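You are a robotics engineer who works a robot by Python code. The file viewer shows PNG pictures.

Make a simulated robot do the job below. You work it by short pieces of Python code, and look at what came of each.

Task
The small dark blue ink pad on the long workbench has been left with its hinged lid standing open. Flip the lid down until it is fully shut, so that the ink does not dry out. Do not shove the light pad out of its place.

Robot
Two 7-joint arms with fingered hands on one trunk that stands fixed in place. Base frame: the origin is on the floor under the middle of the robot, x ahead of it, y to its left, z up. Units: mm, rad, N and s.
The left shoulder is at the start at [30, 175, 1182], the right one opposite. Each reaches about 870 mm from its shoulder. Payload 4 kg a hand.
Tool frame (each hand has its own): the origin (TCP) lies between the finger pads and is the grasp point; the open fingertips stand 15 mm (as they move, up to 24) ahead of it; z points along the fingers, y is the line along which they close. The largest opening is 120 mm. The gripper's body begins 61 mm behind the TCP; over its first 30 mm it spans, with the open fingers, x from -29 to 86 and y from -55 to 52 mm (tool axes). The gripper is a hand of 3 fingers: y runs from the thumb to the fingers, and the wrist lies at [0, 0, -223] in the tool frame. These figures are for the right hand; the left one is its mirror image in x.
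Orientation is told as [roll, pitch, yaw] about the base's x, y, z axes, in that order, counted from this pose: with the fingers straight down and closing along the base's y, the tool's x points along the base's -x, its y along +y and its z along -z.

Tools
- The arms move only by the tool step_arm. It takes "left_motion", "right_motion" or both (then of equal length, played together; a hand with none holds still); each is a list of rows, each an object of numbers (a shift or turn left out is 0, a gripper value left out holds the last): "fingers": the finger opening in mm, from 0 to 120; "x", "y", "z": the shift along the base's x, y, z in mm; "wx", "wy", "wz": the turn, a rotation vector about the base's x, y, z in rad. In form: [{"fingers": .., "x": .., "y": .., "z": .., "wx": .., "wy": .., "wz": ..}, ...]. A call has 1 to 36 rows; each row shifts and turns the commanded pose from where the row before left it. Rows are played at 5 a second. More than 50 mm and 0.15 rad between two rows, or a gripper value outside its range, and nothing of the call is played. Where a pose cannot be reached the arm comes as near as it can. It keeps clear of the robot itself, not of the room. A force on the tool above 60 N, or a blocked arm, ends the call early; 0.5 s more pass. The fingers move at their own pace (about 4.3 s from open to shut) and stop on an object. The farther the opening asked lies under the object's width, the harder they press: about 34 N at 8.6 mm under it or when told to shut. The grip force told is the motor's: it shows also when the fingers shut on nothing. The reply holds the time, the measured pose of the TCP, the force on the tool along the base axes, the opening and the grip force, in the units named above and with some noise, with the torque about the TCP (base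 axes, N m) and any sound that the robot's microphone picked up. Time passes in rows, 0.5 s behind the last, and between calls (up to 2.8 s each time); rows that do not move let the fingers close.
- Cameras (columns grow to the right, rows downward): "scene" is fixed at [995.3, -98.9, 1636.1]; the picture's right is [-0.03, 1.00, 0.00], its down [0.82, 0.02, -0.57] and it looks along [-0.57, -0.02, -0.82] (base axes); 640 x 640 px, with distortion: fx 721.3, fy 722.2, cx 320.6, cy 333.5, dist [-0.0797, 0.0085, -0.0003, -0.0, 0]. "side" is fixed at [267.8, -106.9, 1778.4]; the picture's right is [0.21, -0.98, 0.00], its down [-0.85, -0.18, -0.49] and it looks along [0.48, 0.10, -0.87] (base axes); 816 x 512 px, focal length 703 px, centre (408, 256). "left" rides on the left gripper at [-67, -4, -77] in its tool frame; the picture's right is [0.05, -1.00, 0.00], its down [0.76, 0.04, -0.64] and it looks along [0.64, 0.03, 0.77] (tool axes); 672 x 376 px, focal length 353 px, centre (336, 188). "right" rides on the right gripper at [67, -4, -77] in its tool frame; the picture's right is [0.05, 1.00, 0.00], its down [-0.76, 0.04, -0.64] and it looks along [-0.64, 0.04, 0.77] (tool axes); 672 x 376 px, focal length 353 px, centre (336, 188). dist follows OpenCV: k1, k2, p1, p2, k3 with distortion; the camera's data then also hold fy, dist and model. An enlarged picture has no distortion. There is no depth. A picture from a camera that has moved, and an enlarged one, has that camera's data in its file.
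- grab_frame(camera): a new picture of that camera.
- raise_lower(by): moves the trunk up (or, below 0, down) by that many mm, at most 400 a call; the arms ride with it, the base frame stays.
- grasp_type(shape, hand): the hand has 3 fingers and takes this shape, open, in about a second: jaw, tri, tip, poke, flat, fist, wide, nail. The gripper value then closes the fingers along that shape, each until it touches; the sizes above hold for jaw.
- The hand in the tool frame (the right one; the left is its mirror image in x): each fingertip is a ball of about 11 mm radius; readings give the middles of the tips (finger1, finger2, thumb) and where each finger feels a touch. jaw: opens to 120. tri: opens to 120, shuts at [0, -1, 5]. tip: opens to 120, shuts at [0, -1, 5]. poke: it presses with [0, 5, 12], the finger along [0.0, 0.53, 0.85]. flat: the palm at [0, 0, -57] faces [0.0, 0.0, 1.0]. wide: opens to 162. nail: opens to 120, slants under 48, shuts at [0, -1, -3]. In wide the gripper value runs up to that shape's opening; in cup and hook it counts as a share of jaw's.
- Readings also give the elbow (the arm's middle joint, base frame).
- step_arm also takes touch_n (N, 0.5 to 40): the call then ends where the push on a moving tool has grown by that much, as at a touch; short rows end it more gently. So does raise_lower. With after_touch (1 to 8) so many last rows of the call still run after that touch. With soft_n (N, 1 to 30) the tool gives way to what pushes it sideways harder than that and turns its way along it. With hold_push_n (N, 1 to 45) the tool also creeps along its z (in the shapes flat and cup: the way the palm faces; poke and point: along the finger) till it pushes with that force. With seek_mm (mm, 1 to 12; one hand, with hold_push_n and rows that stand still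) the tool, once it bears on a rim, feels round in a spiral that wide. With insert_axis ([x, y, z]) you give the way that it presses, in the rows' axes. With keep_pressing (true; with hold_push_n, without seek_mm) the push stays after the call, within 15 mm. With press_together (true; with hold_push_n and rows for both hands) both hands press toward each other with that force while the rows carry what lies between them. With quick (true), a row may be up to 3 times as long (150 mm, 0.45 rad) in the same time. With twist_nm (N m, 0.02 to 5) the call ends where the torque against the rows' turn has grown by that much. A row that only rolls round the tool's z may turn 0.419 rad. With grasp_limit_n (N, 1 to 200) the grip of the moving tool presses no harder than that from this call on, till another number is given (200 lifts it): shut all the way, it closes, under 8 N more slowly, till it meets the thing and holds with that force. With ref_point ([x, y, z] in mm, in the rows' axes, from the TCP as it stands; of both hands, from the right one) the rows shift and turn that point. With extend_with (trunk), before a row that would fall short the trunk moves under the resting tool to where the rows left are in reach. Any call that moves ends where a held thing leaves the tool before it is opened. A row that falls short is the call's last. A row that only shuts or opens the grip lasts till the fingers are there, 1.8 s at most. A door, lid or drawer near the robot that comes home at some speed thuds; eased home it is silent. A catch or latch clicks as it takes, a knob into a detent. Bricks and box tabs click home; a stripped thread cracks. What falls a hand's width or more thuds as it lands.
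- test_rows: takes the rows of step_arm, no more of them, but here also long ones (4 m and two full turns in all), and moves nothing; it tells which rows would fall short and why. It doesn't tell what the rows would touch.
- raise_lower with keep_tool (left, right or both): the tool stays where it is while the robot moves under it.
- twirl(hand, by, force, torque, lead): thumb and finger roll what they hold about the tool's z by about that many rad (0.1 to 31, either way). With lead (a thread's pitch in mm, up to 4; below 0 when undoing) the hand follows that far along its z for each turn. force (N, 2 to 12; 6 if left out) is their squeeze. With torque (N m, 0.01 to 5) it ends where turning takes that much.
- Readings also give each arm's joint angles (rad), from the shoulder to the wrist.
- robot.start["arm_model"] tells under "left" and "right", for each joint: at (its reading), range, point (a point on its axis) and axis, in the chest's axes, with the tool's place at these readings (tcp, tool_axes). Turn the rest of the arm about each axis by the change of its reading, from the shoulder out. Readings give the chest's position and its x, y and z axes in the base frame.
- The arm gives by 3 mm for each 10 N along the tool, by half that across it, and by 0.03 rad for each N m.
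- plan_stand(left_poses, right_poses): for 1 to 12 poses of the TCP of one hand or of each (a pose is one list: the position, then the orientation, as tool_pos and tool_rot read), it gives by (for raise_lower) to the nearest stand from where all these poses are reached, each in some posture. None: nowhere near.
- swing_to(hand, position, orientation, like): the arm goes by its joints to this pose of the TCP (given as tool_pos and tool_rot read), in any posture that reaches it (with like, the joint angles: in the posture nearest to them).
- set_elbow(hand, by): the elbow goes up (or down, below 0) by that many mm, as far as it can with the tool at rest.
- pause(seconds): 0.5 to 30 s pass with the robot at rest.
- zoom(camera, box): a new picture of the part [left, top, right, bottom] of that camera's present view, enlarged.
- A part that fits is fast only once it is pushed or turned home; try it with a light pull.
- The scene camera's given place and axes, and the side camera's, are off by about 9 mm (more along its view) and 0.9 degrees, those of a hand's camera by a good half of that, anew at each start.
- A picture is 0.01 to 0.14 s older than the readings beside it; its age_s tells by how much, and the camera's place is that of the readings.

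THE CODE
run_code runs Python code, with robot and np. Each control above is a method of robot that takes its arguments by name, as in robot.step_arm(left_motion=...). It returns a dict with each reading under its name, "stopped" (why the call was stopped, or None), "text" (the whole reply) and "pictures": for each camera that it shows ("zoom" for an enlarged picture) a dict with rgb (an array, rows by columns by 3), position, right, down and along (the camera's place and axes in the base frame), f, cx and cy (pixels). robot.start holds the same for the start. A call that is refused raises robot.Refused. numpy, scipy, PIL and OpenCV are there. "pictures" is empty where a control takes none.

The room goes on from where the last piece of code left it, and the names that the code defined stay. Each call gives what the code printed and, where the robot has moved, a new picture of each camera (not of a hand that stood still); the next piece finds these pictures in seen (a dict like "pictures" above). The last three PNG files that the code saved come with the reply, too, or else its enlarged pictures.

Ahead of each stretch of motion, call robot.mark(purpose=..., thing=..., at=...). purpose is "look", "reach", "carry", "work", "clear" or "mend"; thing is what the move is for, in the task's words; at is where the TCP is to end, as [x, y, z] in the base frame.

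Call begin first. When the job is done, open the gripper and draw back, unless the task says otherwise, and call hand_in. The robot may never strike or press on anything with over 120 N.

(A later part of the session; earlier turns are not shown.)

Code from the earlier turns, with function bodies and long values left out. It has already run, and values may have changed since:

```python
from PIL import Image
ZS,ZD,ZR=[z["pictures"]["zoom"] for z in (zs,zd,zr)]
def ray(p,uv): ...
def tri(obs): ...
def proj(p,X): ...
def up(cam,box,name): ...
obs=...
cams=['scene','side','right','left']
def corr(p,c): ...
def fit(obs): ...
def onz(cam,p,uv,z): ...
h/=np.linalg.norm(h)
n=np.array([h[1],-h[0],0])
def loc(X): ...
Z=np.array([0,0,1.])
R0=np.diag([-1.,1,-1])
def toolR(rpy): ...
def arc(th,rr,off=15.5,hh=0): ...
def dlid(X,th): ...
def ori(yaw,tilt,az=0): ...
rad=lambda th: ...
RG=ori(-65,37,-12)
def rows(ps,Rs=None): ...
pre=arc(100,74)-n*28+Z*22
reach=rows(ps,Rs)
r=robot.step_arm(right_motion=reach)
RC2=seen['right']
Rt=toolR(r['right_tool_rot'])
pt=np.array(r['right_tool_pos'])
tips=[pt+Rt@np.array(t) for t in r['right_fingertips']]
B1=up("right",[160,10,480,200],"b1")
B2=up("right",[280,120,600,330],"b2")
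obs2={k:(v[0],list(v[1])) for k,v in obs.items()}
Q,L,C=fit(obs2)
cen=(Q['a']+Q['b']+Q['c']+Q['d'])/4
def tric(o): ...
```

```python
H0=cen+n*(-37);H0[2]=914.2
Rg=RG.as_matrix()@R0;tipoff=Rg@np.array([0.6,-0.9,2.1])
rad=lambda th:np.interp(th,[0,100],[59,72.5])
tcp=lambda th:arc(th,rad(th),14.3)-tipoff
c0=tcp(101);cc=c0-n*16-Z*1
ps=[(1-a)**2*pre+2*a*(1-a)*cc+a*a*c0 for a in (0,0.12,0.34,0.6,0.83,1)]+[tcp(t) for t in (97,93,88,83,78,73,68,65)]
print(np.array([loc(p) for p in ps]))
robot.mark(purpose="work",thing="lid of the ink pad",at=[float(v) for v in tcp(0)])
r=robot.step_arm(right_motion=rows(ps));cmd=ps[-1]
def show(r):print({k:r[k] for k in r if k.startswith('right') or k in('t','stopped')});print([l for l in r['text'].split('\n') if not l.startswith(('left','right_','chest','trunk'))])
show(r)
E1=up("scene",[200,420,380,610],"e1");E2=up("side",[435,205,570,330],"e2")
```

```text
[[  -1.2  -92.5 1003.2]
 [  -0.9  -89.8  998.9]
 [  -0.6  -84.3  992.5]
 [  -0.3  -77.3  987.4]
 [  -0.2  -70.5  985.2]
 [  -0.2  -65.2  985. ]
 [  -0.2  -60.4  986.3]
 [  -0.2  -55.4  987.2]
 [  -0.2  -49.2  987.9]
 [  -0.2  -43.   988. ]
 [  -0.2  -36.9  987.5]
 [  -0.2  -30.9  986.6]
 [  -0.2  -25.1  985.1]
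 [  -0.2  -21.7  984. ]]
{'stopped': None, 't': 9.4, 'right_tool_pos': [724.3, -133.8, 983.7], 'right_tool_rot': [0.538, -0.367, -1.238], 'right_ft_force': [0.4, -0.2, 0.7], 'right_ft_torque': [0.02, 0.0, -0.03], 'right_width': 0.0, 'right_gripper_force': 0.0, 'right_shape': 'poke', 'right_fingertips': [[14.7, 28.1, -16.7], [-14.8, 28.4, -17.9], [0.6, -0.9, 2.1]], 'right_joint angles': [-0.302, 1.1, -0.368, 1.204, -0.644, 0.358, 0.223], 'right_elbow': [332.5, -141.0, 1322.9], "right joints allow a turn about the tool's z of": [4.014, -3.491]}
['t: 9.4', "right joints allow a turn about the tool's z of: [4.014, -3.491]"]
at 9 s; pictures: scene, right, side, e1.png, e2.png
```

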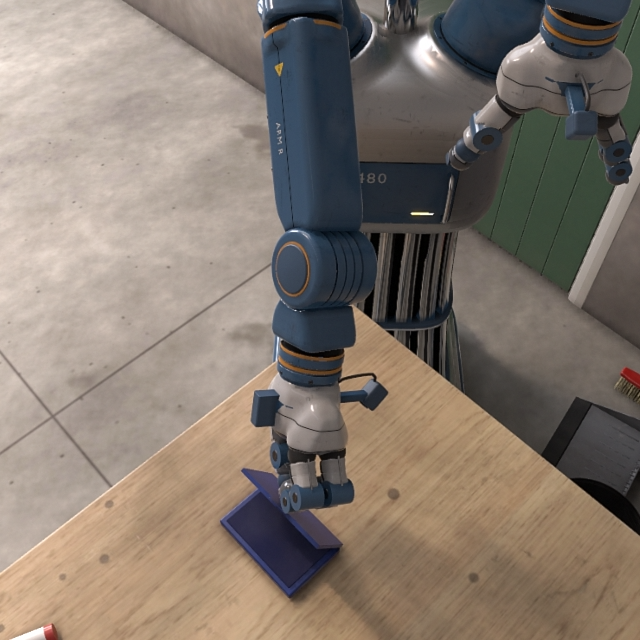

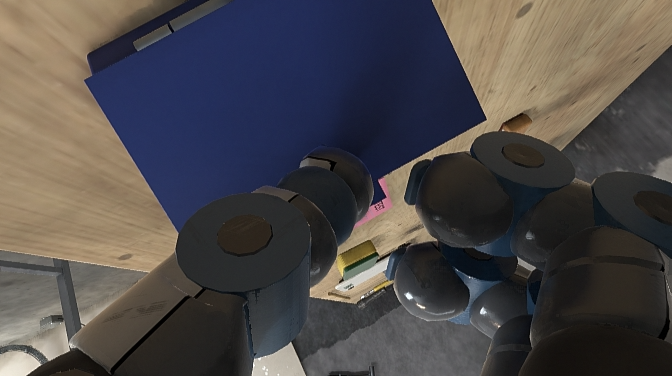

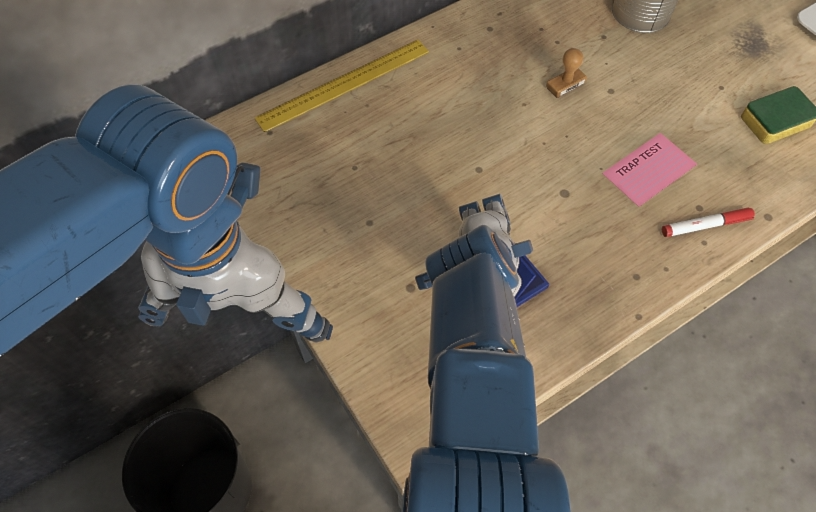

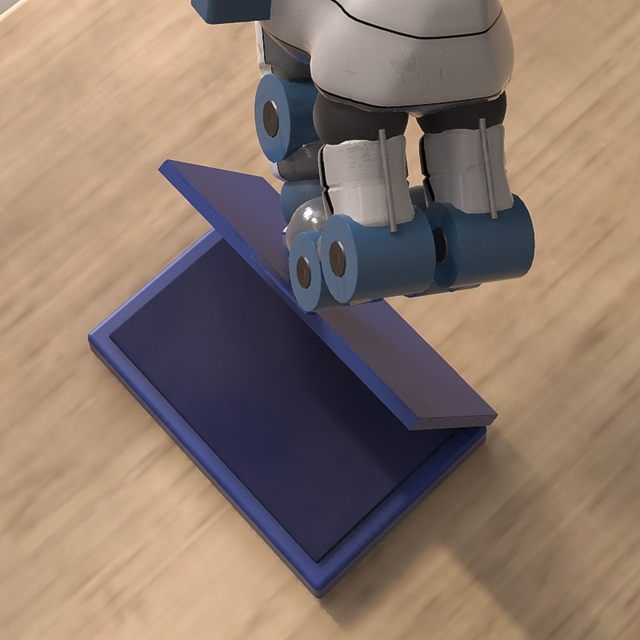

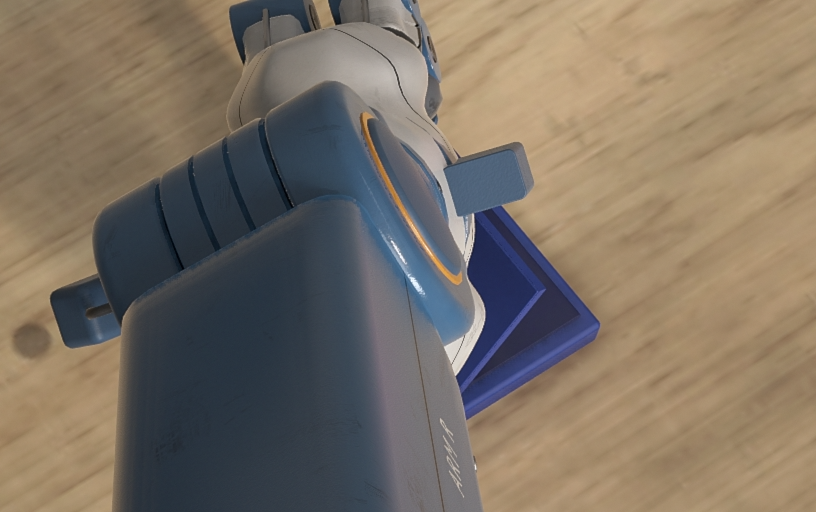

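```python
X=tric([('scene',E1,(168,160)),('side',E2,(540,289))]);print(loc(X),np.degrees(np.arctan2(X[2]-H0[2],(X-H0)@n))-2.4)
ps=[cmd]+[tcp(t) for t in (62,57,51,45,39,33,27,21,16,12)]
r=robot.step_arm(right_motion=rows(ps));cmd=ps[-1];show(r)
if r['stopped'] is None and np.linalg.norm(r['right_ft_force'])<3:
    ps=[cmd]+[tcp(t) for t in (9,6.5,4.5)]
    ps+=[ps[-1]-Z*1.2*i for i in range(1,11)]
    r=robot.step_arm(right_motion=rows(ps),touch_n=5);show(r);print(ps[-1])
E1=up("scene",[200,420,380,610],"e1");E2=up("scene",[255,520,355,610],"e2")
```

```text
[-54.5  -5.5 982.6] 62.83841694062054
{'stopped': None, 't': 11.6, 'right_tool_pos': [753.1, -161.6, 943.2], 'right_tool_rot': [0.538, -0.367, -1.238], 'right_ft_force': [0.2, 0.6, 0.0], 'right_ft_torque': [0.01, -0.01, -0.03], 'right_width': 0.0, 'right_gripper_force': 0.1, 'right_shape': 'poke', 'right_fingertips': [[14.7, 28.1, -16.7], [-14.8, 28.4, -17.9], [0.6, -0.9, 2.1]], 'right_joint angles': [-0.162, 1.23, -0.29, 0.998, -0.627, 0.384, 0.119], 'right_elbow': [355.6, -162.7, 1273.1], "right joints allow a turn about the tool's z of": [3.84, -3.316]}
['t: 11.6', "right joints allow a turn about the tool's z of: [3.84, -3.316]", 'heard: thud']
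{'stopped': "stopped in row 11 (right hand): the force on the tool changed by as much as was asked; the commanded pose now lies on the row's line, as far along as the tool got", 't': 14.3, 'right_tool_pos': [754.7, -164.2, 931.2], 'right_tool_rot': [0.54, -0.367, -1.238], 'right_ft_force': [-0.3, 0.5, 2.7], 'right_ft_torque': [0.04, -0.04, 0.02], 'right_width': 0.0, 'right_gripper_force': 0.1, 'right_shape': 'poke', 'right_fingertips': [[14.7, 28.1, -16.7], [-14.8, 28.4, -17.9], [-0.3, -0.5, 1.4]], 'right_touch': [None, None, [6.8, -1.3, 14.7]], 'right_joint angles': [-0.15, 1.26, -0.29, 0.969, -0.627, 0.377, 0.117], 'right_elbow': [356.7, -160.8, 1262.1], "right joints allow a turn about the tool's z of": [3.84, -3.316]}
['t: 14.3', "right joints allow a turn about the tool's z of: [3.84, -3.316]", "stopped in row 11 (right hand): the force on the tool changed by as much as was asked; the commanded pose now lies on the row's line, as far along as the tool got"]
[ 755.2 -163.1  923.5]
at 14 s; pictures: scene, right, side, e1.png, e2.png
```

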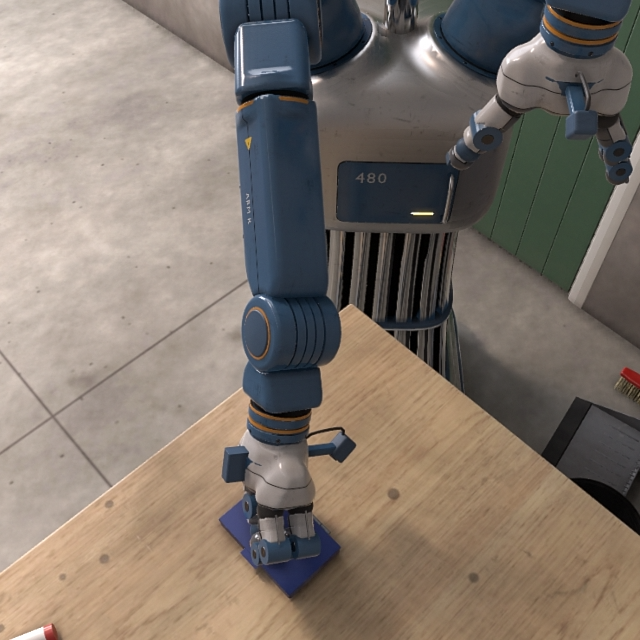

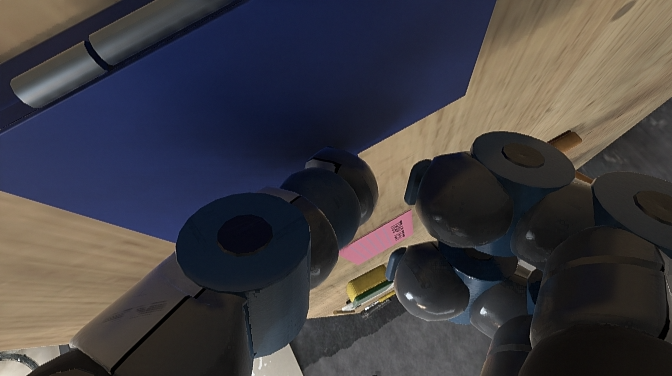

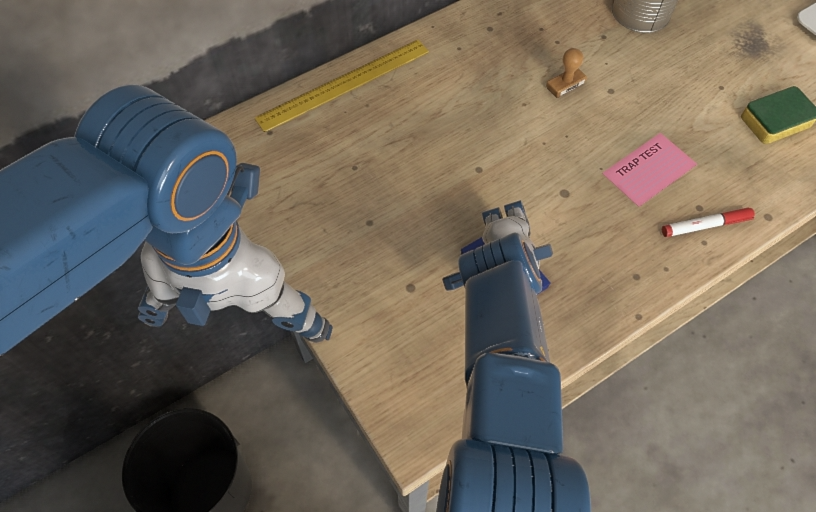

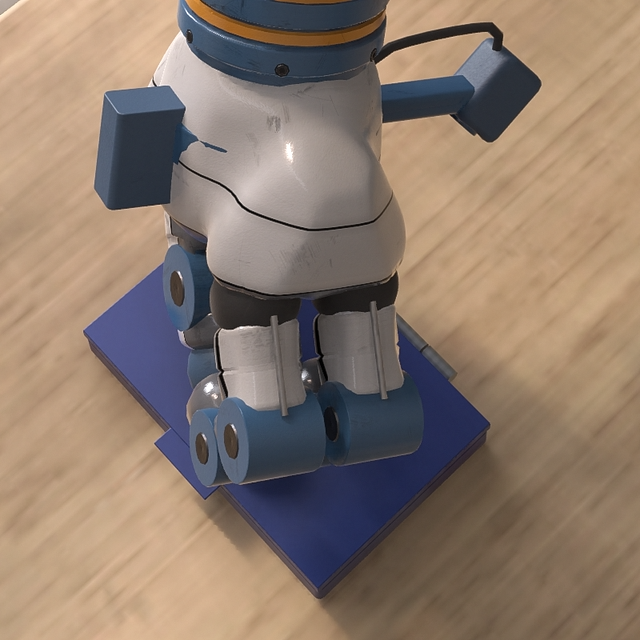

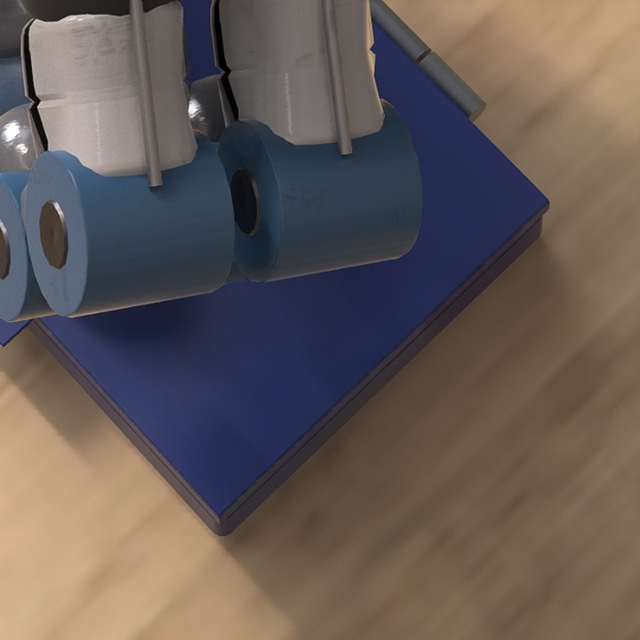

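```python
def onh(cam,p,uv,hh):
    o,d=ray(p,uv);t,R=corr(p,C[cams.index(cam)]);o=o+t;d=R@d
    return o+d*(hh-(o-cen)@h)/(d@h)
a=loc(onh('scene',E2,(219,517),54.5));b=loc(onh('scene',E2,(549,201),54.5));print(a,b,np.degrees(np.arctan2(a[2]-b[2],a[1]-b[1])))
a=loc(onh('scene',E2,(226,535),54.5));b=loc(onh('scene',E2,(541,234),54.5));print(a,b,np.degrees(np.arctan2(a[2]-b[2],a[1]-b[1])))
for nm,box in(("f1",[275,535,350,605]),("f2",[212,505,302,600])):
    z=robot.zoom(camera="scene",box=box)["pictures"]["zoom"]
    Image.fromarray((255*np.clip(z['rgb']/170.,0,1)**0.7).astype(np.uint8)).save(nm+".png")
```

```text
[ 54.5  35.8 918.4] [ 54.5 -35.7 917.7] 0.5451648470869701
[ 54.5  35.  906.1] [ 54.5 -34.3 904.6] 1.2289569767764543
at 14 s; pictures: f1.png, f2.png
```

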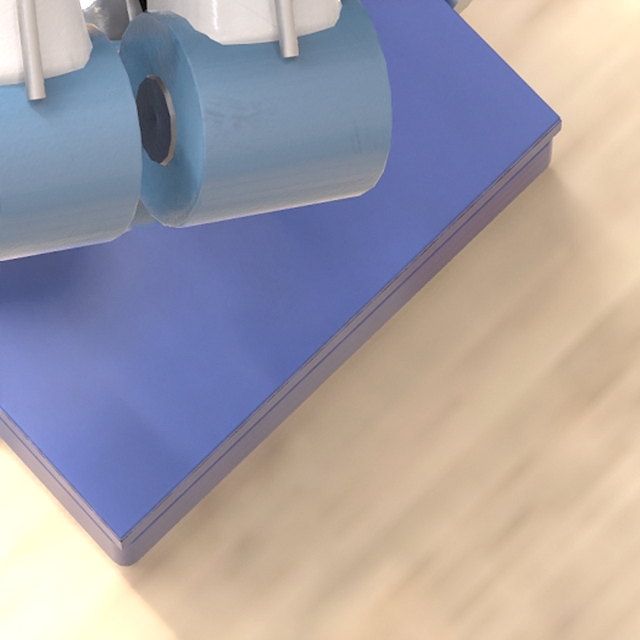

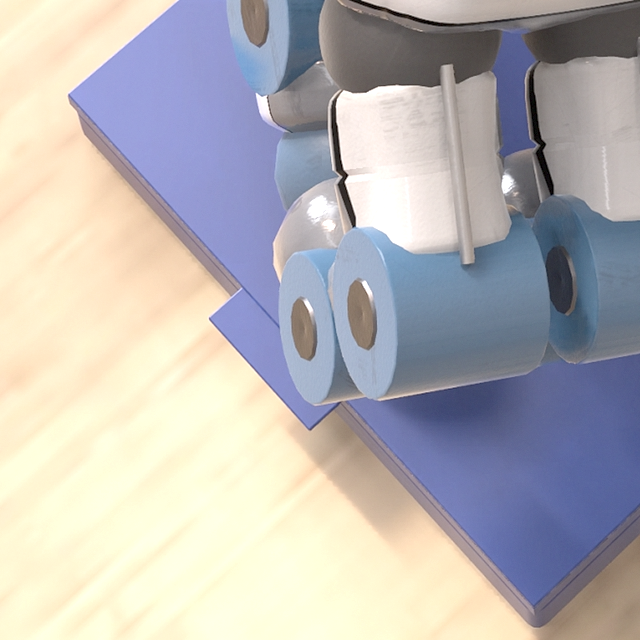

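```python
p0=np.array(r['right_tool_pos']);p1=np.array([620.,-260,1090]);cc=p0+Z*100
s=(1-np.cos(np.pi*np.linspace(0,1,12)))/2
ps=[(1-a)**2*p0+2*a*(1-a)*cc+a*a*p1 for a in s]
back=rows(ps);t=robot.test_rows(right_motion=back)['text'];print(t)
if t.startswith('every row'):
    robot.mark(purpose="clear",thing="lid of the ink pad",at=[float(v) for v in p1])
    r=robot.step_arm(right_motion=back);show(r)
    r=robot.grasp_type(shape="jaw",hand="right");show(r)
E1=up("scene",[200,420,380,610],"e1");E2=up("side",[435,205,570,330],"e2");E3=up("scene",[255,520,355,610],"e3")
```

```text
every row is in reach
right fingertips at the last pose, as now bent (base frame): [[626.0, -231.0, 1110.0], [635.0, -257.0, 1122.0], [621.0, -259.0, 1088.0]]
{'stopped': None, 't': 17.0, 'right_tool_pos': [620.1, -258.2, 1090.3], 'right_tool_rot': [0.54, -0.367, -1.238], 'right_ft_force': [0.7, -0.1, 0.5], 'right_ft_torque': [-0.02, 0.0, 0.03], 'right_width': 0.0, 'right_gripper_force': 0.1, 'right_shape': 'poke', 'right_fingertips': [[14.7, 28.1, -16.7], [-14.8, 28.4, -17.9], [0.4, -0.7, 2.1]], 'right_joint angles': [-0.257, 0.567, -0.415, 1.731, -0.712, 0.26, 0.061], 'right_elbow': [234.1, -230.4, 1439.7], "right joints allow a turn about the tool's z of": [4.538, -3.491]}
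['t: 17.0', "right joints allow a turn about the tool's z of: [4.538, -3.491]"]
{'stopped': None, 't': 17.9, 'right_tool_pos': [619.4, -259.5, 1088.7], 'right_tool_rot': [0.538, -0.367, -1.238], 'right_ft_force': [0.3, 0.9, 0.7], 'right_ft_torque': [-0.01, 0.03, 0.0], 'right_width': 119.1, 'right_gripper_force': 0.2, 'right_shape': 'jaw', 'right_fingertips': [[15.2, 65.6, 6.2], [-14.9, 67.2, 5.8], [0.3, -67.1, 5.0]], 'right_joint angles': [-0.253, 0.569, -0.412, 1.728, -0.71, 0.264, 0.058], 'right_elbow': [233.4, -230.3, 1443.0]}
['t: 17.9']
at 18 s; pictures: scene, right, side, e1.png, e2.png, e3.png
```

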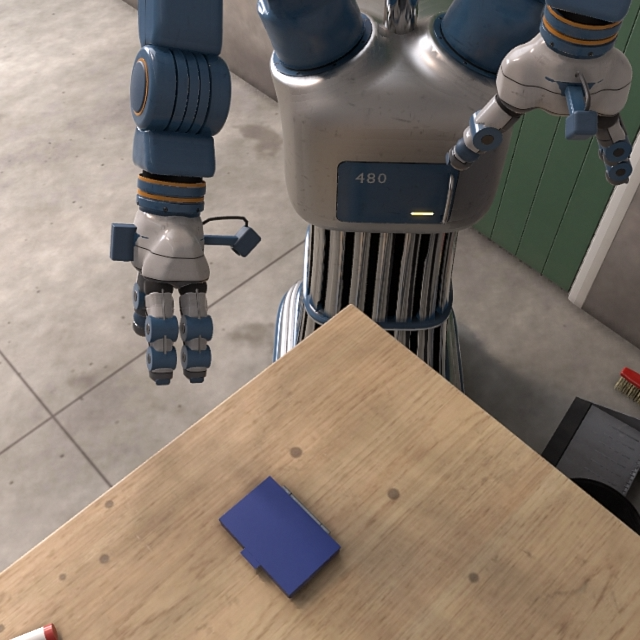

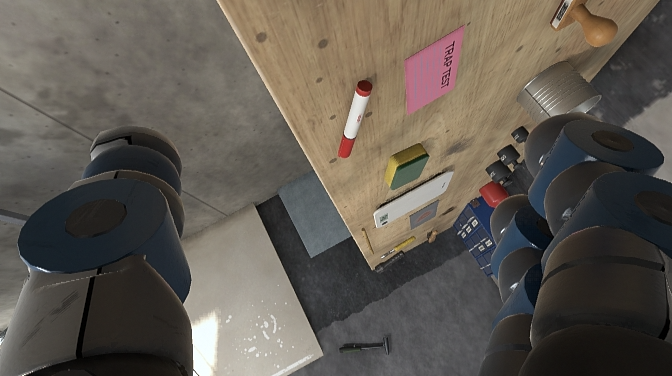

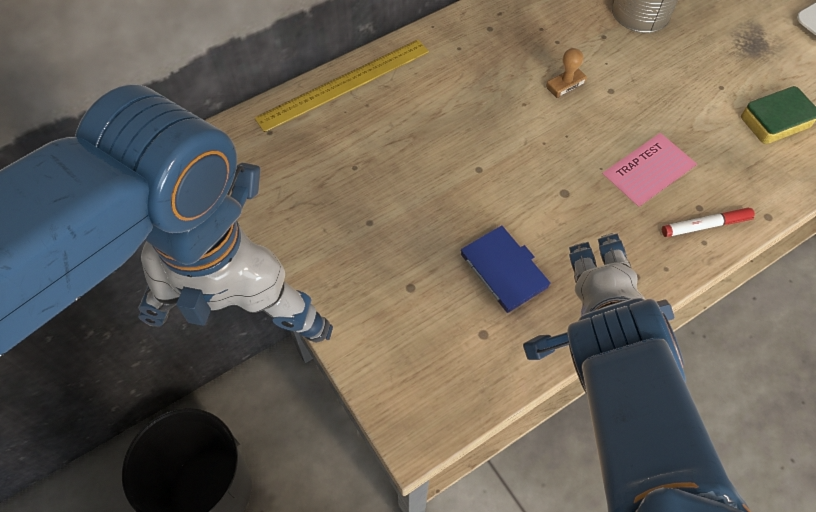

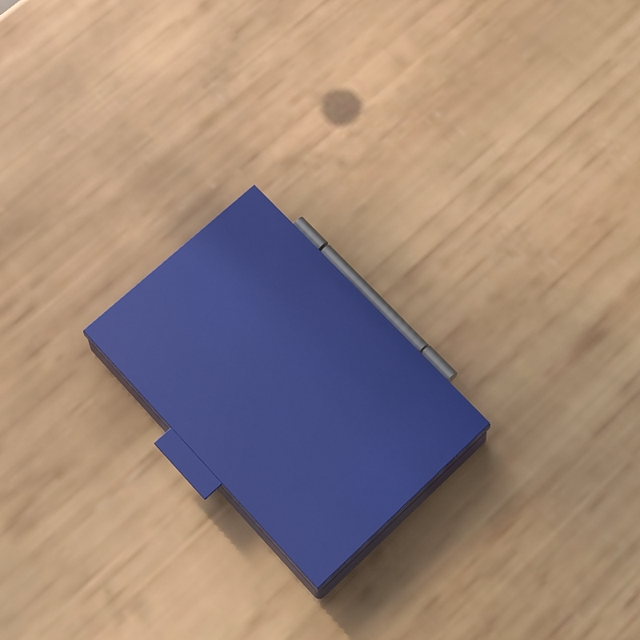

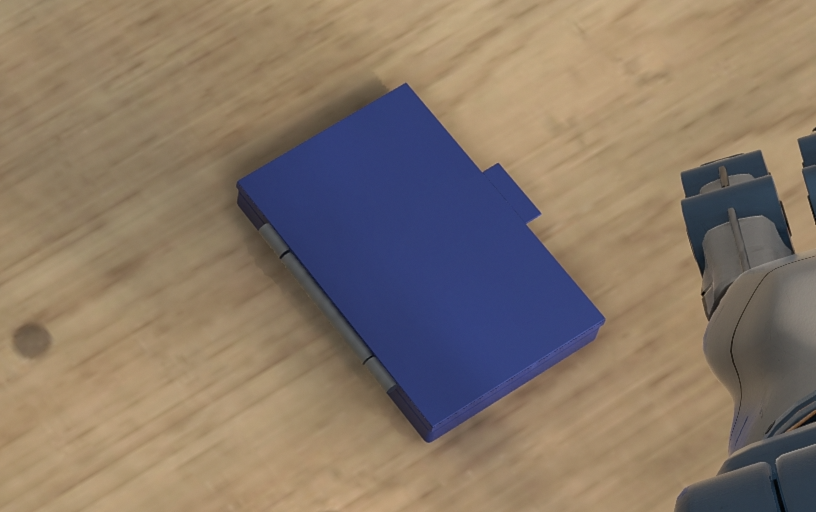

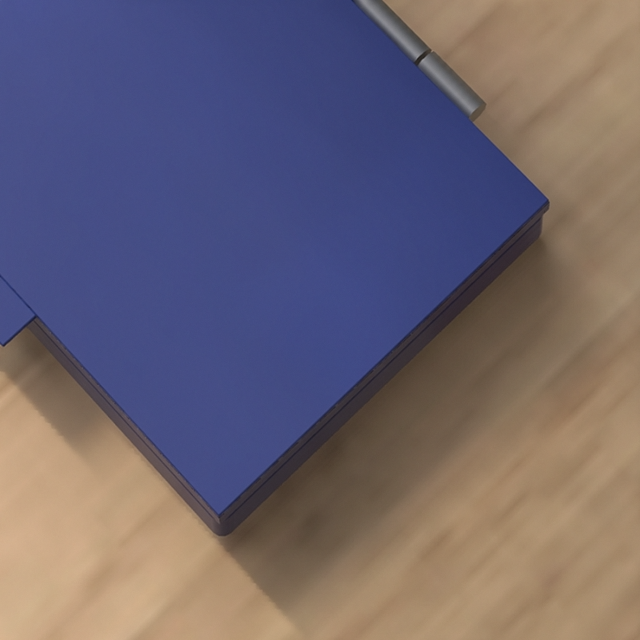

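Request:
hand_in()

```text
Handed in.
```

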